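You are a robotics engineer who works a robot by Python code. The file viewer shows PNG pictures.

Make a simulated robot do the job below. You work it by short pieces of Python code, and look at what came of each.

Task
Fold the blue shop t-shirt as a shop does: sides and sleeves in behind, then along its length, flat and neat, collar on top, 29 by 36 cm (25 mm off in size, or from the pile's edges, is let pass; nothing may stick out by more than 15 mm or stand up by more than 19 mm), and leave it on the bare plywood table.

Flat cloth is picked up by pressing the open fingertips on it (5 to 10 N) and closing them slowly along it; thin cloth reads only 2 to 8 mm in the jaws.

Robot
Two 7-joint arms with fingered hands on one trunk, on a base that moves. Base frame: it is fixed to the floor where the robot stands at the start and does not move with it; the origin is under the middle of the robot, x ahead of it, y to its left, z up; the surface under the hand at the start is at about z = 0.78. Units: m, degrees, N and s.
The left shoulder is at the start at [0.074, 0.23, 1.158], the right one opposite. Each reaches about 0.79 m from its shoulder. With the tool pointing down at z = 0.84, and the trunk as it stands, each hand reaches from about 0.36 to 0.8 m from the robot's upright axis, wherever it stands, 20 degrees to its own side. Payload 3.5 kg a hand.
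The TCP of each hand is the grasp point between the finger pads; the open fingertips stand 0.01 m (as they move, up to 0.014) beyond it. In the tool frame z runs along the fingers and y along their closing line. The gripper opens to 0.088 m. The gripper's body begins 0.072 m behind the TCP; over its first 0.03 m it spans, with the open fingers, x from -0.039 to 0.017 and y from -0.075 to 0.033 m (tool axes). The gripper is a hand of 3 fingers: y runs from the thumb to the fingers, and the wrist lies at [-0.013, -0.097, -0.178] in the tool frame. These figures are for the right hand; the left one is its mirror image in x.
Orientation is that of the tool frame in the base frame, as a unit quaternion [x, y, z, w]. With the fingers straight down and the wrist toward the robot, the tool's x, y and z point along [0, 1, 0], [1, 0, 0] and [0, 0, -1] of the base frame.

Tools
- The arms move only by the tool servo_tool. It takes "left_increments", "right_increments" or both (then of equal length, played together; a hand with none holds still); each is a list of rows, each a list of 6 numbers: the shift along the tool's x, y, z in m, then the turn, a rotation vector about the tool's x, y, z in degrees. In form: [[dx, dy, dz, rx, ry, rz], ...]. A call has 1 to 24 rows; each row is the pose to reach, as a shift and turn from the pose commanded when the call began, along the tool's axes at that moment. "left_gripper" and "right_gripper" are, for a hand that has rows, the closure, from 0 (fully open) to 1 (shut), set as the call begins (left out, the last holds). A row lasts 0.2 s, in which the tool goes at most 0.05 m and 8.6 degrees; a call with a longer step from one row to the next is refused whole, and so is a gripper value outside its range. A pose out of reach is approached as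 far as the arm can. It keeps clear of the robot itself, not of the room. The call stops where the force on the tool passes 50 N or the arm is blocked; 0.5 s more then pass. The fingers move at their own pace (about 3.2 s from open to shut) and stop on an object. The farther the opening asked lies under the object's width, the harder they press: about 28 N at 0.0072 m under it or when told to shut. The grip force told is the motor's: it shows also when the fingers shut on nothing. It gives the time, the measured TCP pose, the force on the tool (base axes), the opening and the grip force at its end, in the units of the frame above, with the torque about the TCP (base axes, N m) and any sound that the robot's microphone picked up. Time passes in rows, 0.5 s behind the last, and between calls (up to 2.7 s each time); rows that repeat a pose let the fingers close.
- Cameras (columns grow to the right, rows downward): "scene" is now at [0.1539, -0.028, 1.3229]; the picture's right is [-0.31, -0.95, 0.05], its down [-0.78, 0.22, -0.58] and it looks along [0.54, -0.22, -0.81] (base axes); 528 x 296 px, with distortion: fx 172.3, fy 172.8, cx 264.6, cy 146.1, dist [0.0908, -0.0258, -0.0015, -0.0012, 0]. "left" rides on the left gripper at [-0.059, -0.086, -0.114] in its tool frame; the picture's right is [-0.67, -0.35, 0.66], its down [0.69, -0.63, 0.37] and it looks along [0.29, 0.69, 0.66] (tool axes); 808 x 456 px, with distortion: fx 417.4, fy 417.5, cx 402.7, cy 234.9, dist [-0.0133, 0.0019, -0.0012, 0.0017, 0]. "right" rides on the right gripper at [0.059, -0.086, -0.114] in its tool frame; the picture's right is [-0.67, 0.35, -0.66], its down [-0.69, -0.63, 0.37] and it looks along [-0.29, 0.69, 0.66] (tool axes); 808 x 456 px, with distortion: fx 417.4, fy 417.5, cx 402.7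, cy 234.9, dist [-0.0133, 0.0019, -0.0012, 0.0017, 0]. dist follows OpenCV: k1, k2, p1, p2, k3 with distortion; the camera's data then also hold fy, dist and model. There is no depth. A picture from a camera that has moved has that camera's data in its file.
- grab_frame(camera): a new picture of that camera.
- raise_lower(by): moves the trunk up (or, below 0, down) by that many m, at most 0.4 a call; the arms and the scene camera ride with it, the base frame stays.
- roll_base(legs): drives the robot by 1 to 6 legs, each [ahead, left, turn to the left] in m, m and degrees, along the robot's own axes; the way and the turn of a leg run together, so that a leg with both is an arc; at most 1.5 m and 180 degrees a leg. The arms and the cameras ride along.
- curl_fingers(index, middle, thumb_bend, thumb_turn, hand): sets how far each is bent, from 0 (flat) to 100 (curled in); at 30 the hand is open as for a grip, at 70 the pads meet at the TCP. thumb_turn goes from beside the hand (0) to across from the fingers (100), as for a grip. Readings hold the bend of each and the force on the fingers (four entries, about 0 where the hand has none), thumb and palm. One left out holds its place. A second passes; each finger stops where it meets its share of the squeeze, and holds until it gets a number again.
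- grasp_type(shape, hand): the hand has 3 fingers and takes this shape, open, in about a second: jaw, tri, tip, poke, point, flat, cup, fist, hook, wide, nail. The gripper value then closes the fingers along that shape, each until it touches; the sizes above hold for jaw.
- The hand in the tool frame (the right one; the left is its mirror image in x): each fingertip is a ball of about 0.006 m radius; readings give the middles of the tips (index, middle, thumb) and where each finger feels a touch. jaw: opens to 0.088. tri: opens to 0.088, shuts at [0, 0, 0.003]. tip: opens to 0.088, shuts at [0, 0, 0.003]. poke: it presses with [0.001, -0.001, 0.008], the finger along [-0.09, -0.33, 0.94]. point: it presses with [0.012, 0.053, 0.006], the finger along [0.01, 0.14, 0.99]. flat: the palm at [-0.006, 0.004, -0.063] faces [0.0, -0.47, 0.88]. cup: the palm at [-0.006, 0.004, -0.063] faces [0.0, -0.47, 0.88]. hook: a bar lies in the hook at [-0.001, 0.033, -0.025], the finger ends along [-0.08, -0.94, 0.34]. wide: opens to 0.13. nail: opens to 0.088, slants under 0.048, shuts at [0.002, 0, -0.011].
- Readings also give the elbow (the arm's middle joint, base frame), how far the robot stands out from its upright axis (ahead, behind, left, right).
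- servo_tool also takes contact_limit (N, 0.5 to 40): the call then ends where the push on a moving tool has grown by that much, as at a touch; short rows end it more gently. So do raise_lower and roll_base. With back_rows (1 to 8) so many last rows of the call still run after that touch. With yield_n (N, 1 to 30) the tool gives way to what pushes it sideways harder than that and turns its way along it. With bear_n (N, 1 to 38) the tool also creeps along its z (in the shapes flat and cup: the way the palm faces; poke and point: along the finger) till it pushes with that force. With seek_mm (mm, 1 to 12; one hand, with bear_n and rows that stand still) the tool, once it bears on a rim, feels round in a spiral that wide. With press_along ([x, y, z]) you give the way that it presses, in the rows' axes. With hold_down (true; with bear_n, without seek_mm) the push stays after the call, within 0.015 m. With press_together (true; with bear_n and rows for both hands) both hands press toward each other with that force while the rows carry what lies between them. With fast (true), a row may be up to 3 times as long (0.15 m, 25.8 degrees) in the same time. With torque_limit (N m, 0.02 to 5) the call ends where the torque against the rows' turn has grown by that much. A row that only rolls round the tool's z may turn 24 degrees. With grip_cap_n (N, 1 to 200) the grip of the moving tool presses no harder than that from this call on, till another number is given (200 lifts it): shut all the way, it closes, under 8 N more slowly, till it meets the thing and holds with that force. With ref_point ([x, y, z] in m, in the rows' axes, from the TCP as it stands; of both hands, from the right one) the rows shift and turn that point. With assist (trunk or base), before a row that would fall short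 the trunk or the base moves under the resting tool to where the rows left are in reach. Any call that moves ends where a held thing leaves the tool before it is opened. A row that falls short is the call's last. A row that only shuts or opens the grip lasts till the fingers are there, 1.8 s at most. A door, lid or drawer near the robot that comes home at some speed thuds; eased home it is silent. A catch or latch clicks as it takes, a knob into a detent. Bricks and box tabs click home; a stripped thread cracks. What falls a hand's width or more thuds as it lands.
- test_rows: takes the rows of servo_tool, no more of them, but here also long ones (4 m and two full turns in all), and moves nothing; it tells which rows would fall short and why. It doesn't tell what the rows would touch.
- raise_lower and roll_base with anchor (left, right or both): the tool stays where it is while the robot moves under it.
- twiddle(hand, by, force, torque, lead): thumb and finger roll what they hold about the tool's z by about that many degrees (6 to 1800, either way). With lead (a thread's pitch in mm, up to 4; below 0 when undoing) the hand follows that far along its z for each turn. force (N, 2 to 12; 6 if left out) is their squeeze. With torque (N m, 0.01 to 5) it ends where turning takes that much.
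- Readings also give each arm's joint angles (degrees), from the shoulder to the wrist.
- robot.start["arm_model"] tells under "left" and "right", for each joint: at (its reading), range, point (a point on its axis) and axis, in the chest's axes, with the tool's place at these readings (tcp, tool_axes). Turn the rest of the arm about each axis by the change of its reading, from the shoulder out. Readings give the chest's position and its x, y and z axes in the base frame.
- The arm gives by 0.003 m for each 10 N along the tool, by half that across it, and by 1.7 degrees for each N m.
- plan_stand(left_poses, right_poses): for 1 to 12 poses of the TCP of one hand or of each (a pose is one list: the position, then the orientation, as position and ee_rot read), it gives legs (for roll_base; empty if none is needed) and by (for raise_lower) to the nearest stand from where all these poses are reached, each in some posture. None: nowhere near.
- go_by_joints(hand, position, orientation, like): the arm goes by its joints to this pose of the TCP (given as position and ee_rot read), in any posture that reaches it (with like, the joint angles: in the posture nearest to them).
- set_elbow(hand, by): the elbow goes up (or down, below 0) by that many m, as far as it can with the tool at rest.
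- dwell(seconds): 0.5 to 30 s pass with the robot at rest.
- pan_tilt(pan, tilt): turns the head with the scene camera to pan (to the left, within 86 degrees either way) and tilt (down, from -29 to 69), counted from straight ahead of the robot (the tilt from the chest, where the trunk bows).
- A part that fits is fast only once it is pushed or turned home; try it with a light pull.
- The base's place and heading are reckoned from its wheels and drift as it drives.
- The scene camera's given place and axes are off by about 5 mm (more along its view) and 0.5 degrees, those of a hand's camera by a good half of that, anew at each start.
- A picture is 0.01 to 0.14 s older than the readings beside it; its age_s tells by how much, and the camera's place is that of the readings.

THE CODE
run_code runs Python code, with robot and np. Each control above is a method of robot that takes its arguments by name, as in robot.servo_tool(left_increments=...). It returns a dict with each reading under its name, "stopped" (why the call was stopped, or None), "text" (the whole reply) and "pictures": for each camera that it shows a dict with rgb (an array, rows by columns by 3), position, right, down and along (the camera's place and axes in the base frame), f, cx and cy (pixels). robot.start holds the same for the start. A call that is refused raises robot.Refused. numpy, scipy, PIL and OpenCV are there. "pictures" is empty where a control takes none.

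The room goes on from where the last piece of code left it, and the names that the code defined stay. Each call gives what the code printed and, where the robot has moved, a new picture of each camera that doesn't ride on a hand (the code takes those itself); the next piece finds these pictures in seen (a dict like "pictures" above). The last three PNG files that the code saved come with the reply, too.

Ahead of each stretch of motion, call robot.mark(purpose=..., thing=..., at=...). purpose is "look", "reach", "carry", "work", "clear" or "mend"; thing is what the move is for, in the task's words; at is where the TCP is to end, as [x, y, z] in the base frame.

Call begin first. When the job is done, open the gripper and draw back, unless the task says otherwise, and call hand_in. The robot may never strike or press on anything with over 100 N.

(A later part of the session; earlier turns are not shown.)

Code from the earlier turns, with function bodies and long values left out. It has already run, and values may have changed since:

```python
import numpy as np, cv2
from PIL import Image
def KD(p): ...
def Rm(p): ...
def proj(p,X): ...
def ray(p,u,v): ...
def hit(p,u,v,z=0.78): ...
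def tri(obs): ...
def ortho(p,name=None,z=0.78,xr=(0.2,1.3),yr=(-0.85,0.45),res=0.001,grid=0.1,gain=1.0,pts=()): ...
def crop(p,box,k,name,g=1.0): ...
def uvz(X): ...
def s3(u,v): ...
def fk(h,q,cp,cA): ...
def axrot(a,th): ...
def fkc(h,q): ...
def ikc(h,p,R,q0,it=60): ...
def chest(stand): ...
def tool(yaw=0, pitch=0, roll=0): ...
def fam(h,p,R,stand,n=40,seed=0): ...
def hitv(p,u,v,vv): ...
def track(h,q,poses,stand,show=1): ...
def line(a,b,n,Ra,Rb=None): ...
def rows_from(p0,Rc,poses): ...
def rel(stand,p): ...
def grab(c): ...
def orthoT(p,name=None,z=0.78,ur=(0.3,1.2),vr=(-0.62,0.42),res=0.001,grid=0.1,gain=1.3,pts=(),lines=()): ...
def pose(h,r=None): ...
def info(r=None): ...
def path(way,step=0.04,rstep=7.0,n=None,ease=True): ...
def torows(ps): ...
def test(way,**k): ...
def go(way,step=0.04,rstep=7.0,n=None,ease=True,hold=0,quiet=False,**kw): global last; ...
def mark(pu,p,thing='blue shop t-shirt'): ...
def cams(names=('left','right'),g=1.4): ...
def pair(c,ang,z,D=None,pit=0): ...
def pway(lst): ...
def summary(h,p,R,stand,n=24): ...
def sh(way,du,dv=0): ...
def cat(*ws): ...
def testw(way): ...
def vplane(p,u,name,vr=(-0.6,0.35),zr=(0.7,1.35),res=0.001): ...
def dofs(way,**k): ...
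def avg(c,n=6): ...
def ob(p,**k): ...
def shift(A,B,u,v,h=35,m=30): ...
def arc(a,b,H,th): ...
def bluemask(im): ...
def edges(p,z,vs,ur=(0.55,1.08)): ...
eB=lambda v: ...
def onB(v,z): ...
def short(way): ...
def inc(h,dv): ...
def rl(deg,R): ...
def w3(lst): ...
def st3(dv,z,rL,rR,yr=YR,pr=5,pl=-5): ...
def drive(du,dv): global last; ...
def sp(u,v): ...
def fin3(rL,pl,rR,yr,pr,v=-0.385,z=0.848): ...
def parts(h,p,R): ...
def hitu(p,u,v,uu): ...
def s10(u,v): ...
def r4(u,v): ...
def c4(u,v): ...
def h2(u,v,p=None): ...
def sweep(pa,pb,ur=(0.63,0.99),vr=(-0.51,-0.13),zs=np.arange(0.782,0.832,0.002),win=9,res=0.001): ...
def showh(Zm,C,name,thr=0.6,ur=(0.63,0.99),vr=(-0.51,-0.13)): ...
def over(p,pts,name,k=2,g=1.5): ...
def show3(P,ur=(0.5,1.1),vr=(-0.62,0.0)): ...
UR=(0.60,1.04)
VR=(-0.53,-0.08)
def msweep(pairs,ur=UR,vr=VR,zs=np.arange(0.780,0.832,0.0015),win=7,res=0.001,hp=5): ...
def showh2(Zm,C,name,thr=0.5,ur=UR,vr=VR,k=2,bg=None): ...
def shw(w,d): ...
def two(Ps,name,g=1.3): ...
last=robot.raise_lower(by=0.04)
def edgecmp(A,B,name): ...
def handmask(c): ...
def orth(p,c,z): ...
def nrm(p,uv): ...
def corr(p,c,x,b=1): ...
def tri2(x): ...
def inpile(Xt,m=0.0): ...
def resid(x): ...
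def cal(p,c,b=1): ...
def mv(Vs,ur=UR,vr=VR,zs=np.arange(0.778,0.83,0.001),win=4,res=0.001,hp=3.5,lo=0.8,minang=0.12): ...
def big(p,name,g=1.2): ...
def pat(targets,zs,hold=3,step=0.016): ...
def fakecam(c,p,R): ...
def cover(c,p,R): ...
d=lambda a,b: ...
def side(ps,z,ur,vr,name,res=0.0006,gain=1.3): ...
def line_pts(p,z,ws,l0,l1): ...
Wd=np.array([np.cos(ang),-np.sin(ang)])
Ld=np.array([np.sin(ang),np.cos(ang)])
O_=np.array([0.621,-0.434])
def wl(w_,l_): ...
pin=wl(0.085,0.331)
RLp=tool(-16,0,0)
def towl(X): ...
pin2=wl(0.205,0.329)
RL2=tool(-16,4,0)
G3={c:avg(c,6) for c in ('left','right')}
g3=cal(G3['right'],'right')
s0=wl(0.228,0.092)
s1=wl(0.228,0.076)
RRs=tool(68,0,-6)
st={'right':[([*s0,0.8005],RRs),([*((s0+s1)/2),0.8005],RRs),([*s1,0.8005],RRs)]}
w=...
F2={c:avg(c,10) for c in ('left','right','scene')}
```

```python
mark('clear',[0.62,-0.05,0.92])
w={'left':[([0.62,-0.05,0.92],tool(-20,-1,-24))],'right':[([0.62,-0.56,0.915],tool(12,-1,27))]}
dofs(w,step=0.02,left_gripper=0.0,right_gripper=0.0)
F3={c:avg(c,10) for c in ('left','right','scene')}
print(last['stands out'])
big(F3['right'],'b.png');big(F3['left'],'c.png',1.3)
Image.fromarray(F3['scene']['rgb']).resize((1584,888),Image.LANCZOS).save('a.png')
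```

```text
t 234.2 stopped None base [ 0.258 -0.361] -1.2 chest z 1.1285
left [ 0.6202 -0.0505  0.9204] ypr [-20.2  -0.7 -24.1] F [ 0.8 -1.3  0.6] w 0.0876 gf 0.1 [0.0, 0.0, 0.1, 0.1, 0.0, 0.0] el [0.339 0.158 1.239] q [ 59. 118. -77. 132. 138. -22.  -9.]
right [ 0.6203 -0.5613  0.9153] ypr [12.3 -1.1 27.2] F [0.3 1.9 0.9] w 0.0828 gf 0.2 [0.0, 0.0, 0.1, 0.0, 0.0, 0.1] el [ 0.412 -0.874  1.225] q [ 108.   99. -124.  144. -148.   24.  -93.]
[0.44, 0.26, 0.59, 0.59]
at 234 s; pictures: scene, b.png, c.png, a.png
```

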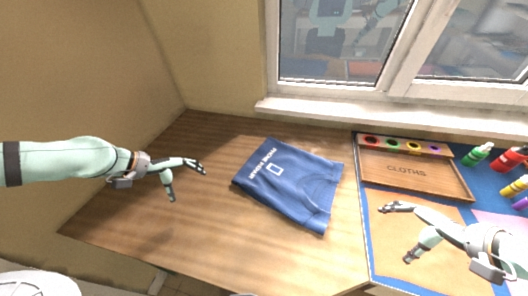

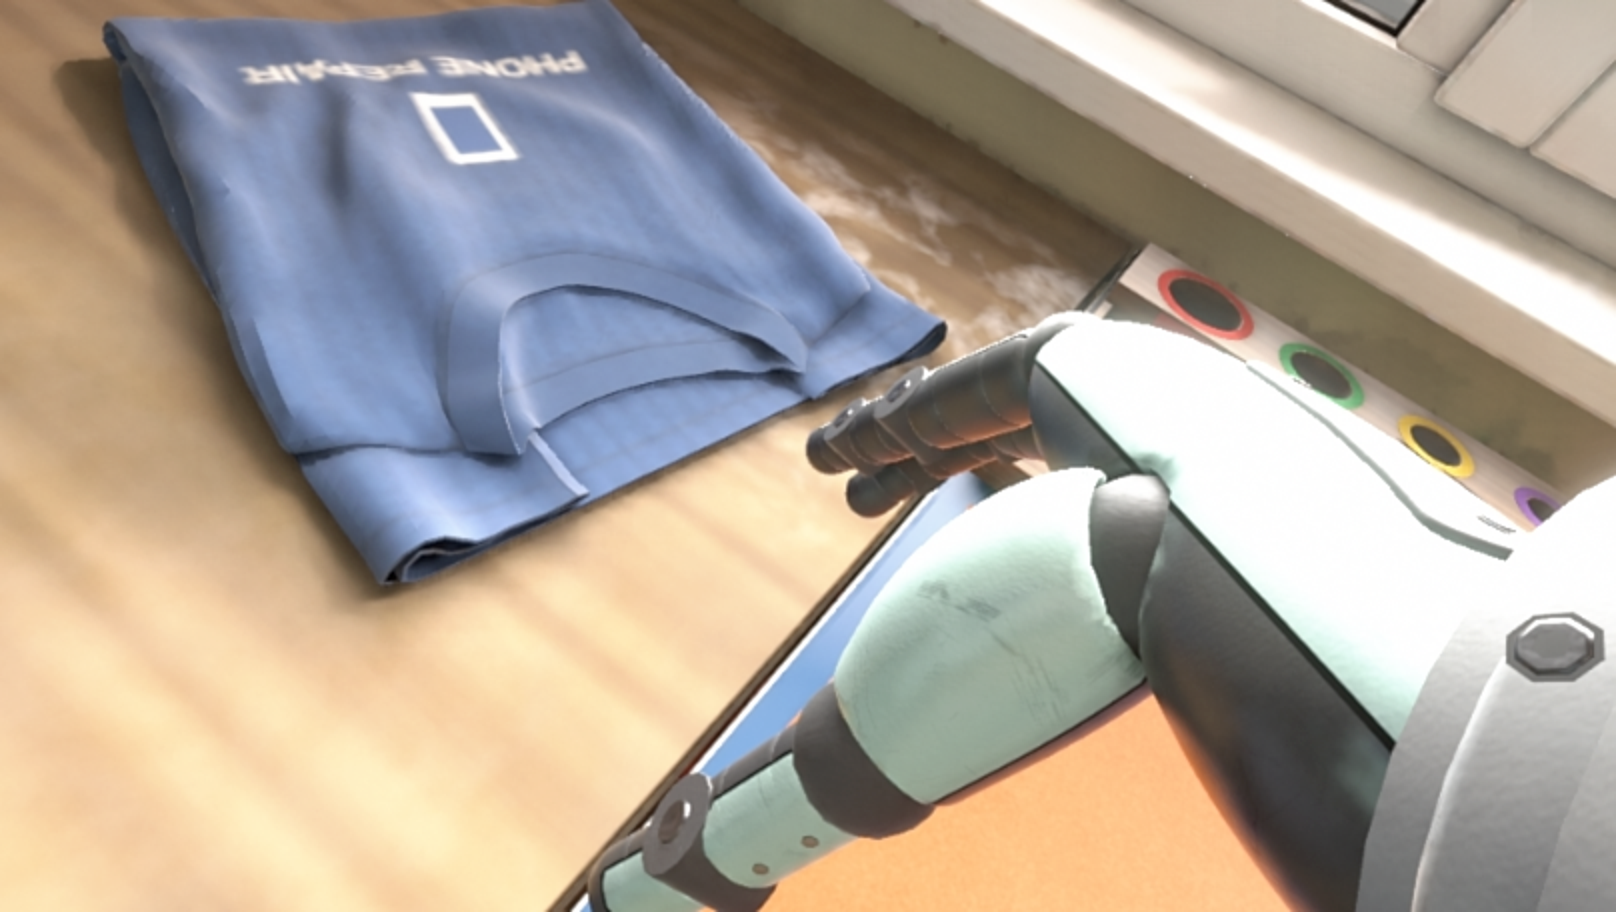

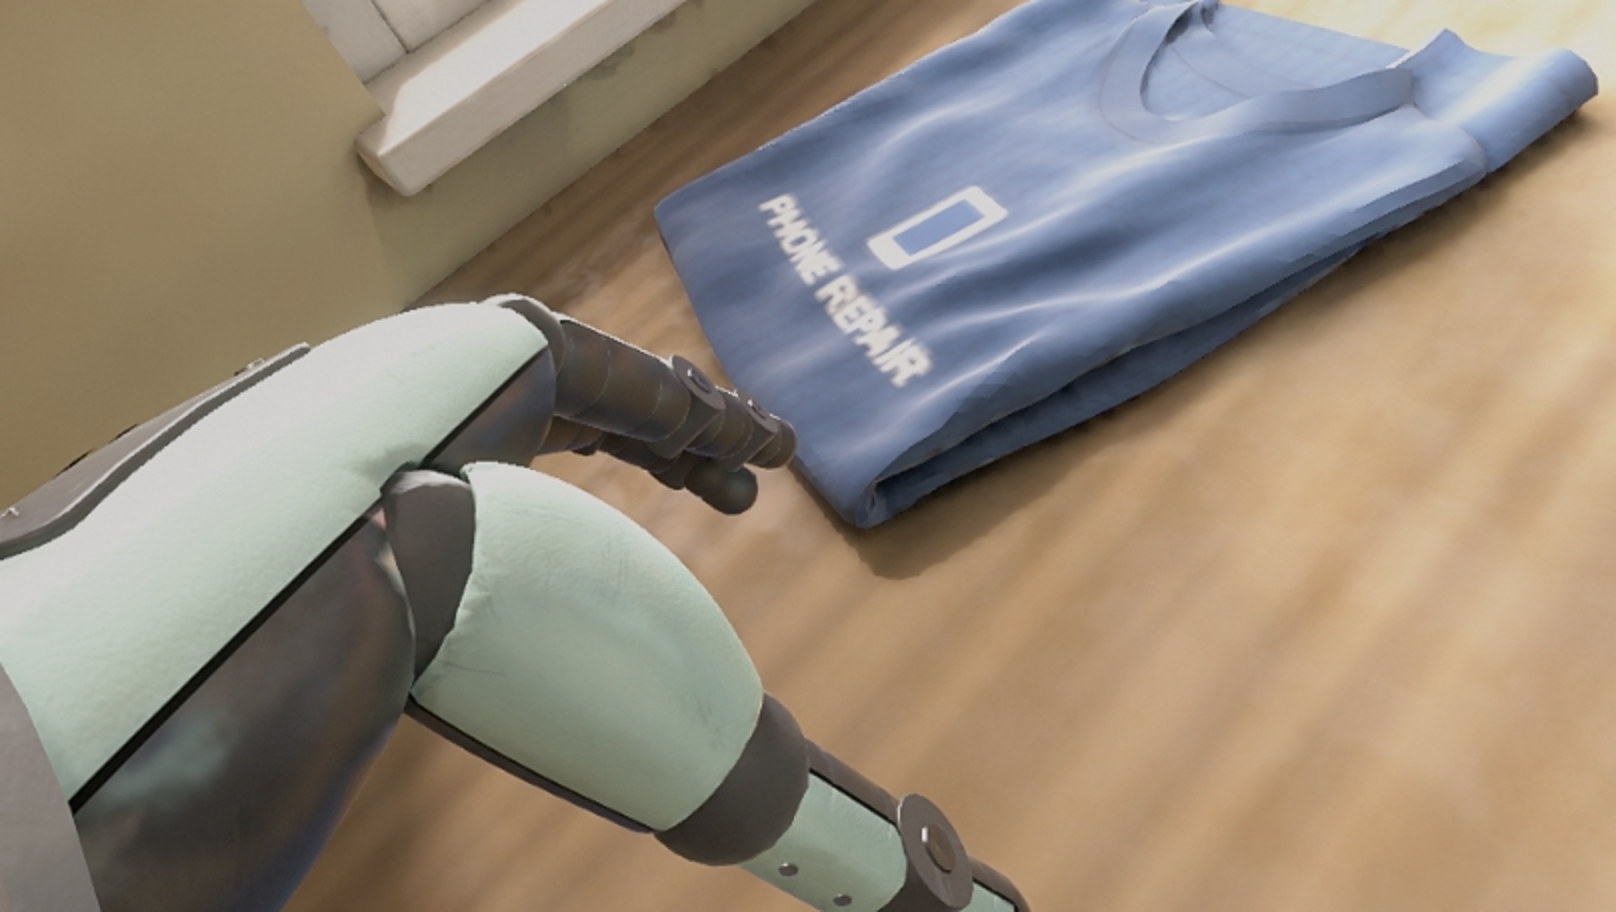

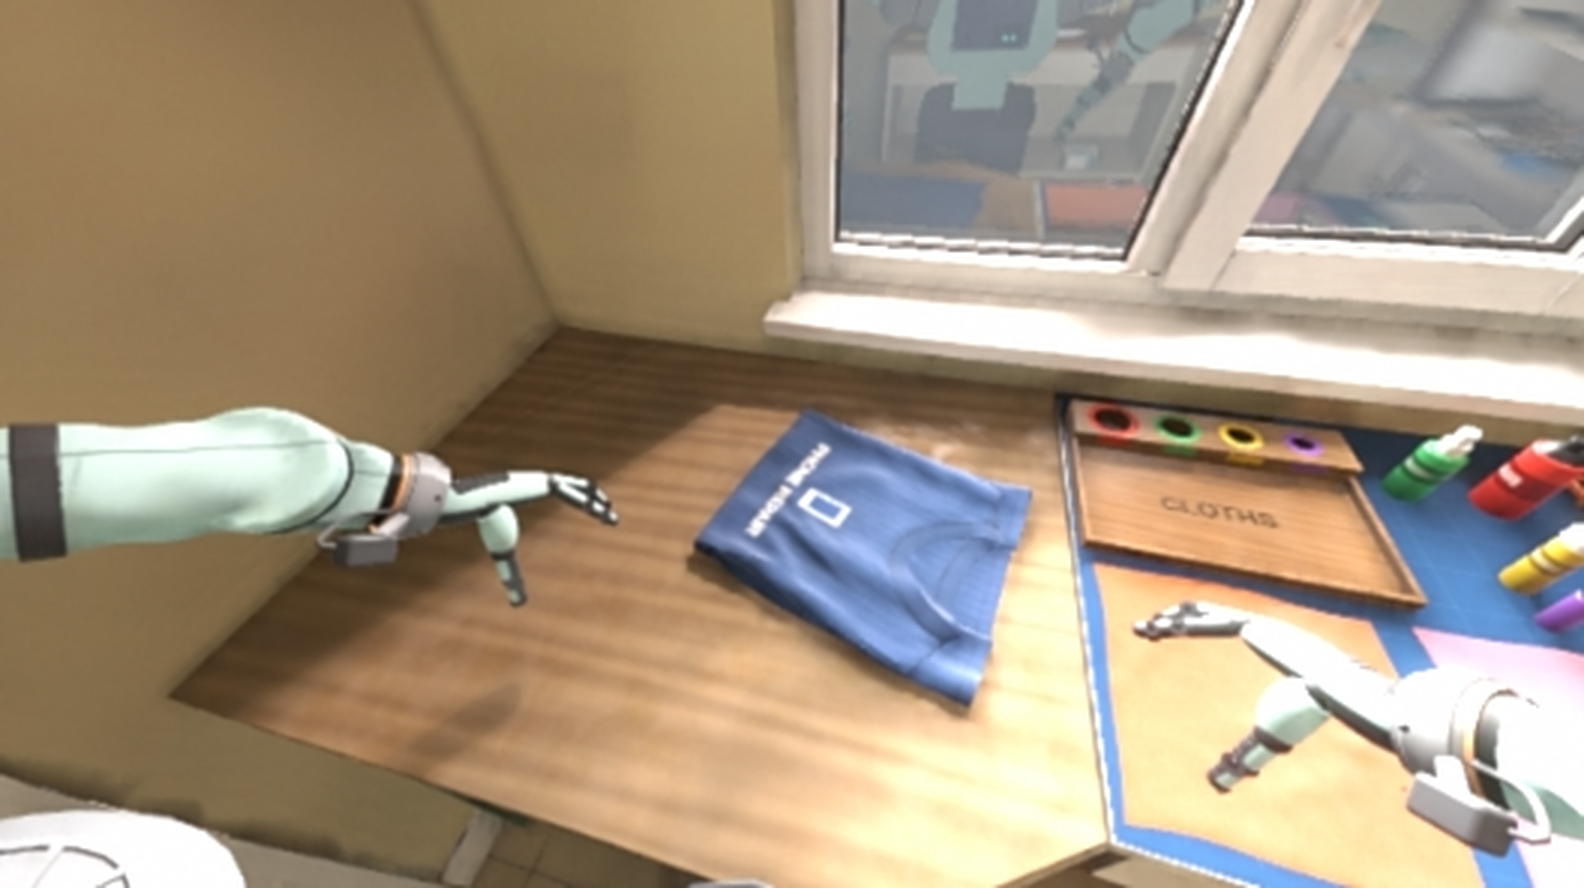

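```python
V4=[cal(S[c],c) for S in (F2,F3) for c in ('left','right')]
Z4,C4,sc4=mv(V4,win=6);showh2(Z4,C4,'a.png',thr=0.15)
a0,b0,a1,b1=V4
for nm,obs in dict(nh=[(b0,108,652),(b1,383,584),(a1,1599,90)],nc=[(a0,1107,762),(a1,865,523)],fc=[(b0,754,77),(a1,655,210)],
    ncp=[(b0,362,540),(b1,521,455),(a0,1403,9),(a1,1409,68)],fcp=[(b1,804,371),(a1,1197,3)],ns=[(b0,115,468),(b1,289,452)],flapn=[(b0,423,610),(b1,588,493)]).items():
    X,e=tri([(p,x/2-.25,y/2-.25) for p,x,y in obs]);print(nm,towl(X),np.round(e,4))
print('fh',towl(hit(b1,946/2,325/2,0.795)),'fs',towl(hit(b1,871/2,287/2,0.80)),'flapf',towl(hit(b1,812/2,398/2,0.79)))
ws=np.arange(0.02,0.29,0.03)
for nm,p in [('a0',a0),('a1',a1)]: print(nm,line_pts(p,0.790,ws,0.30,0.40))
for nm,p in [('b0',b0),('b1',b1)]: print(nm,line_pts(p,0.783,ws,0.02,-0.05))
us=np.arange(UR[1],UR[0],-0.001);vs=np.arange(VR[1],VR[0],-0.001);Vv,Uu=np.meshgrid(vs,us)
Wm=(Uu-O_[0])*Wd[0]+(Vv-O_[1])*Wd[1];Lm=(Uu-O_[0])*Ld[0]+(Vv-O_[1])*Ld[1]
m=(Wm>0.008)&(Wm<0.28)&(Lm>0.012)&(Lm<0.335)&(C4>0.3)
print(m.sum(),np.round((np.percentile(Z4[m],[10,50,90,98,99])-0.78)*1000,1))
```

```text
nh [ 0.    -0.004  0.791] [0.0005 0.0005 0.0001]
nc [0.012 0.34  0.791] [0.0003 0.0003]
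fc [0.283 0.334 0.806] [0.0006 0.0006]
ncp [0.062 0.022 0.796] [0.0005 0.0005 0.0002 0.0009]
fcp [0.201 0.014 0.79 ] [0. 0.]
ns [-0.005  0.059  0.792] [0.0002 0.0002]
flapn [ 0.077 -0.002  0.79 ] [0.0002 0.0002]
fh [0.293 0.005 0.795] fs [0.267 0.041 0.8  ] flapf [ 0.193 -0.001  0.79 ]
a0 [0.344, None, None, None, None, None, None, None, None]
a1 [None, None, None, None, None, None, 0.347, 0.343, 0.34]
b0 [-0.003, -0.003, -0.002, -0.001, 0.001, 0.002, None, None, None]
b1 [-0.004, -0.003, -0.002, -0.001, 0.0, 0.002, None, None, None]
82891 [11. 19. 27. 31. 32.]
at 234 s; pictures: a.png
```

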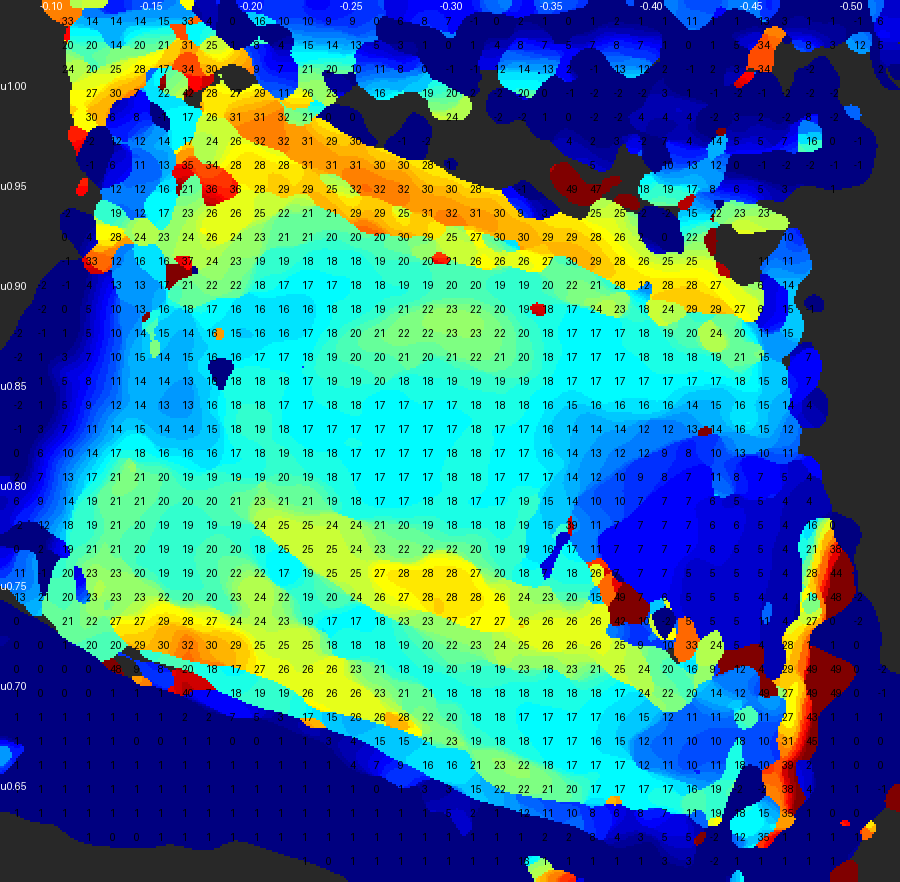

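Request:
hand_in()

```text
Handed in.
```

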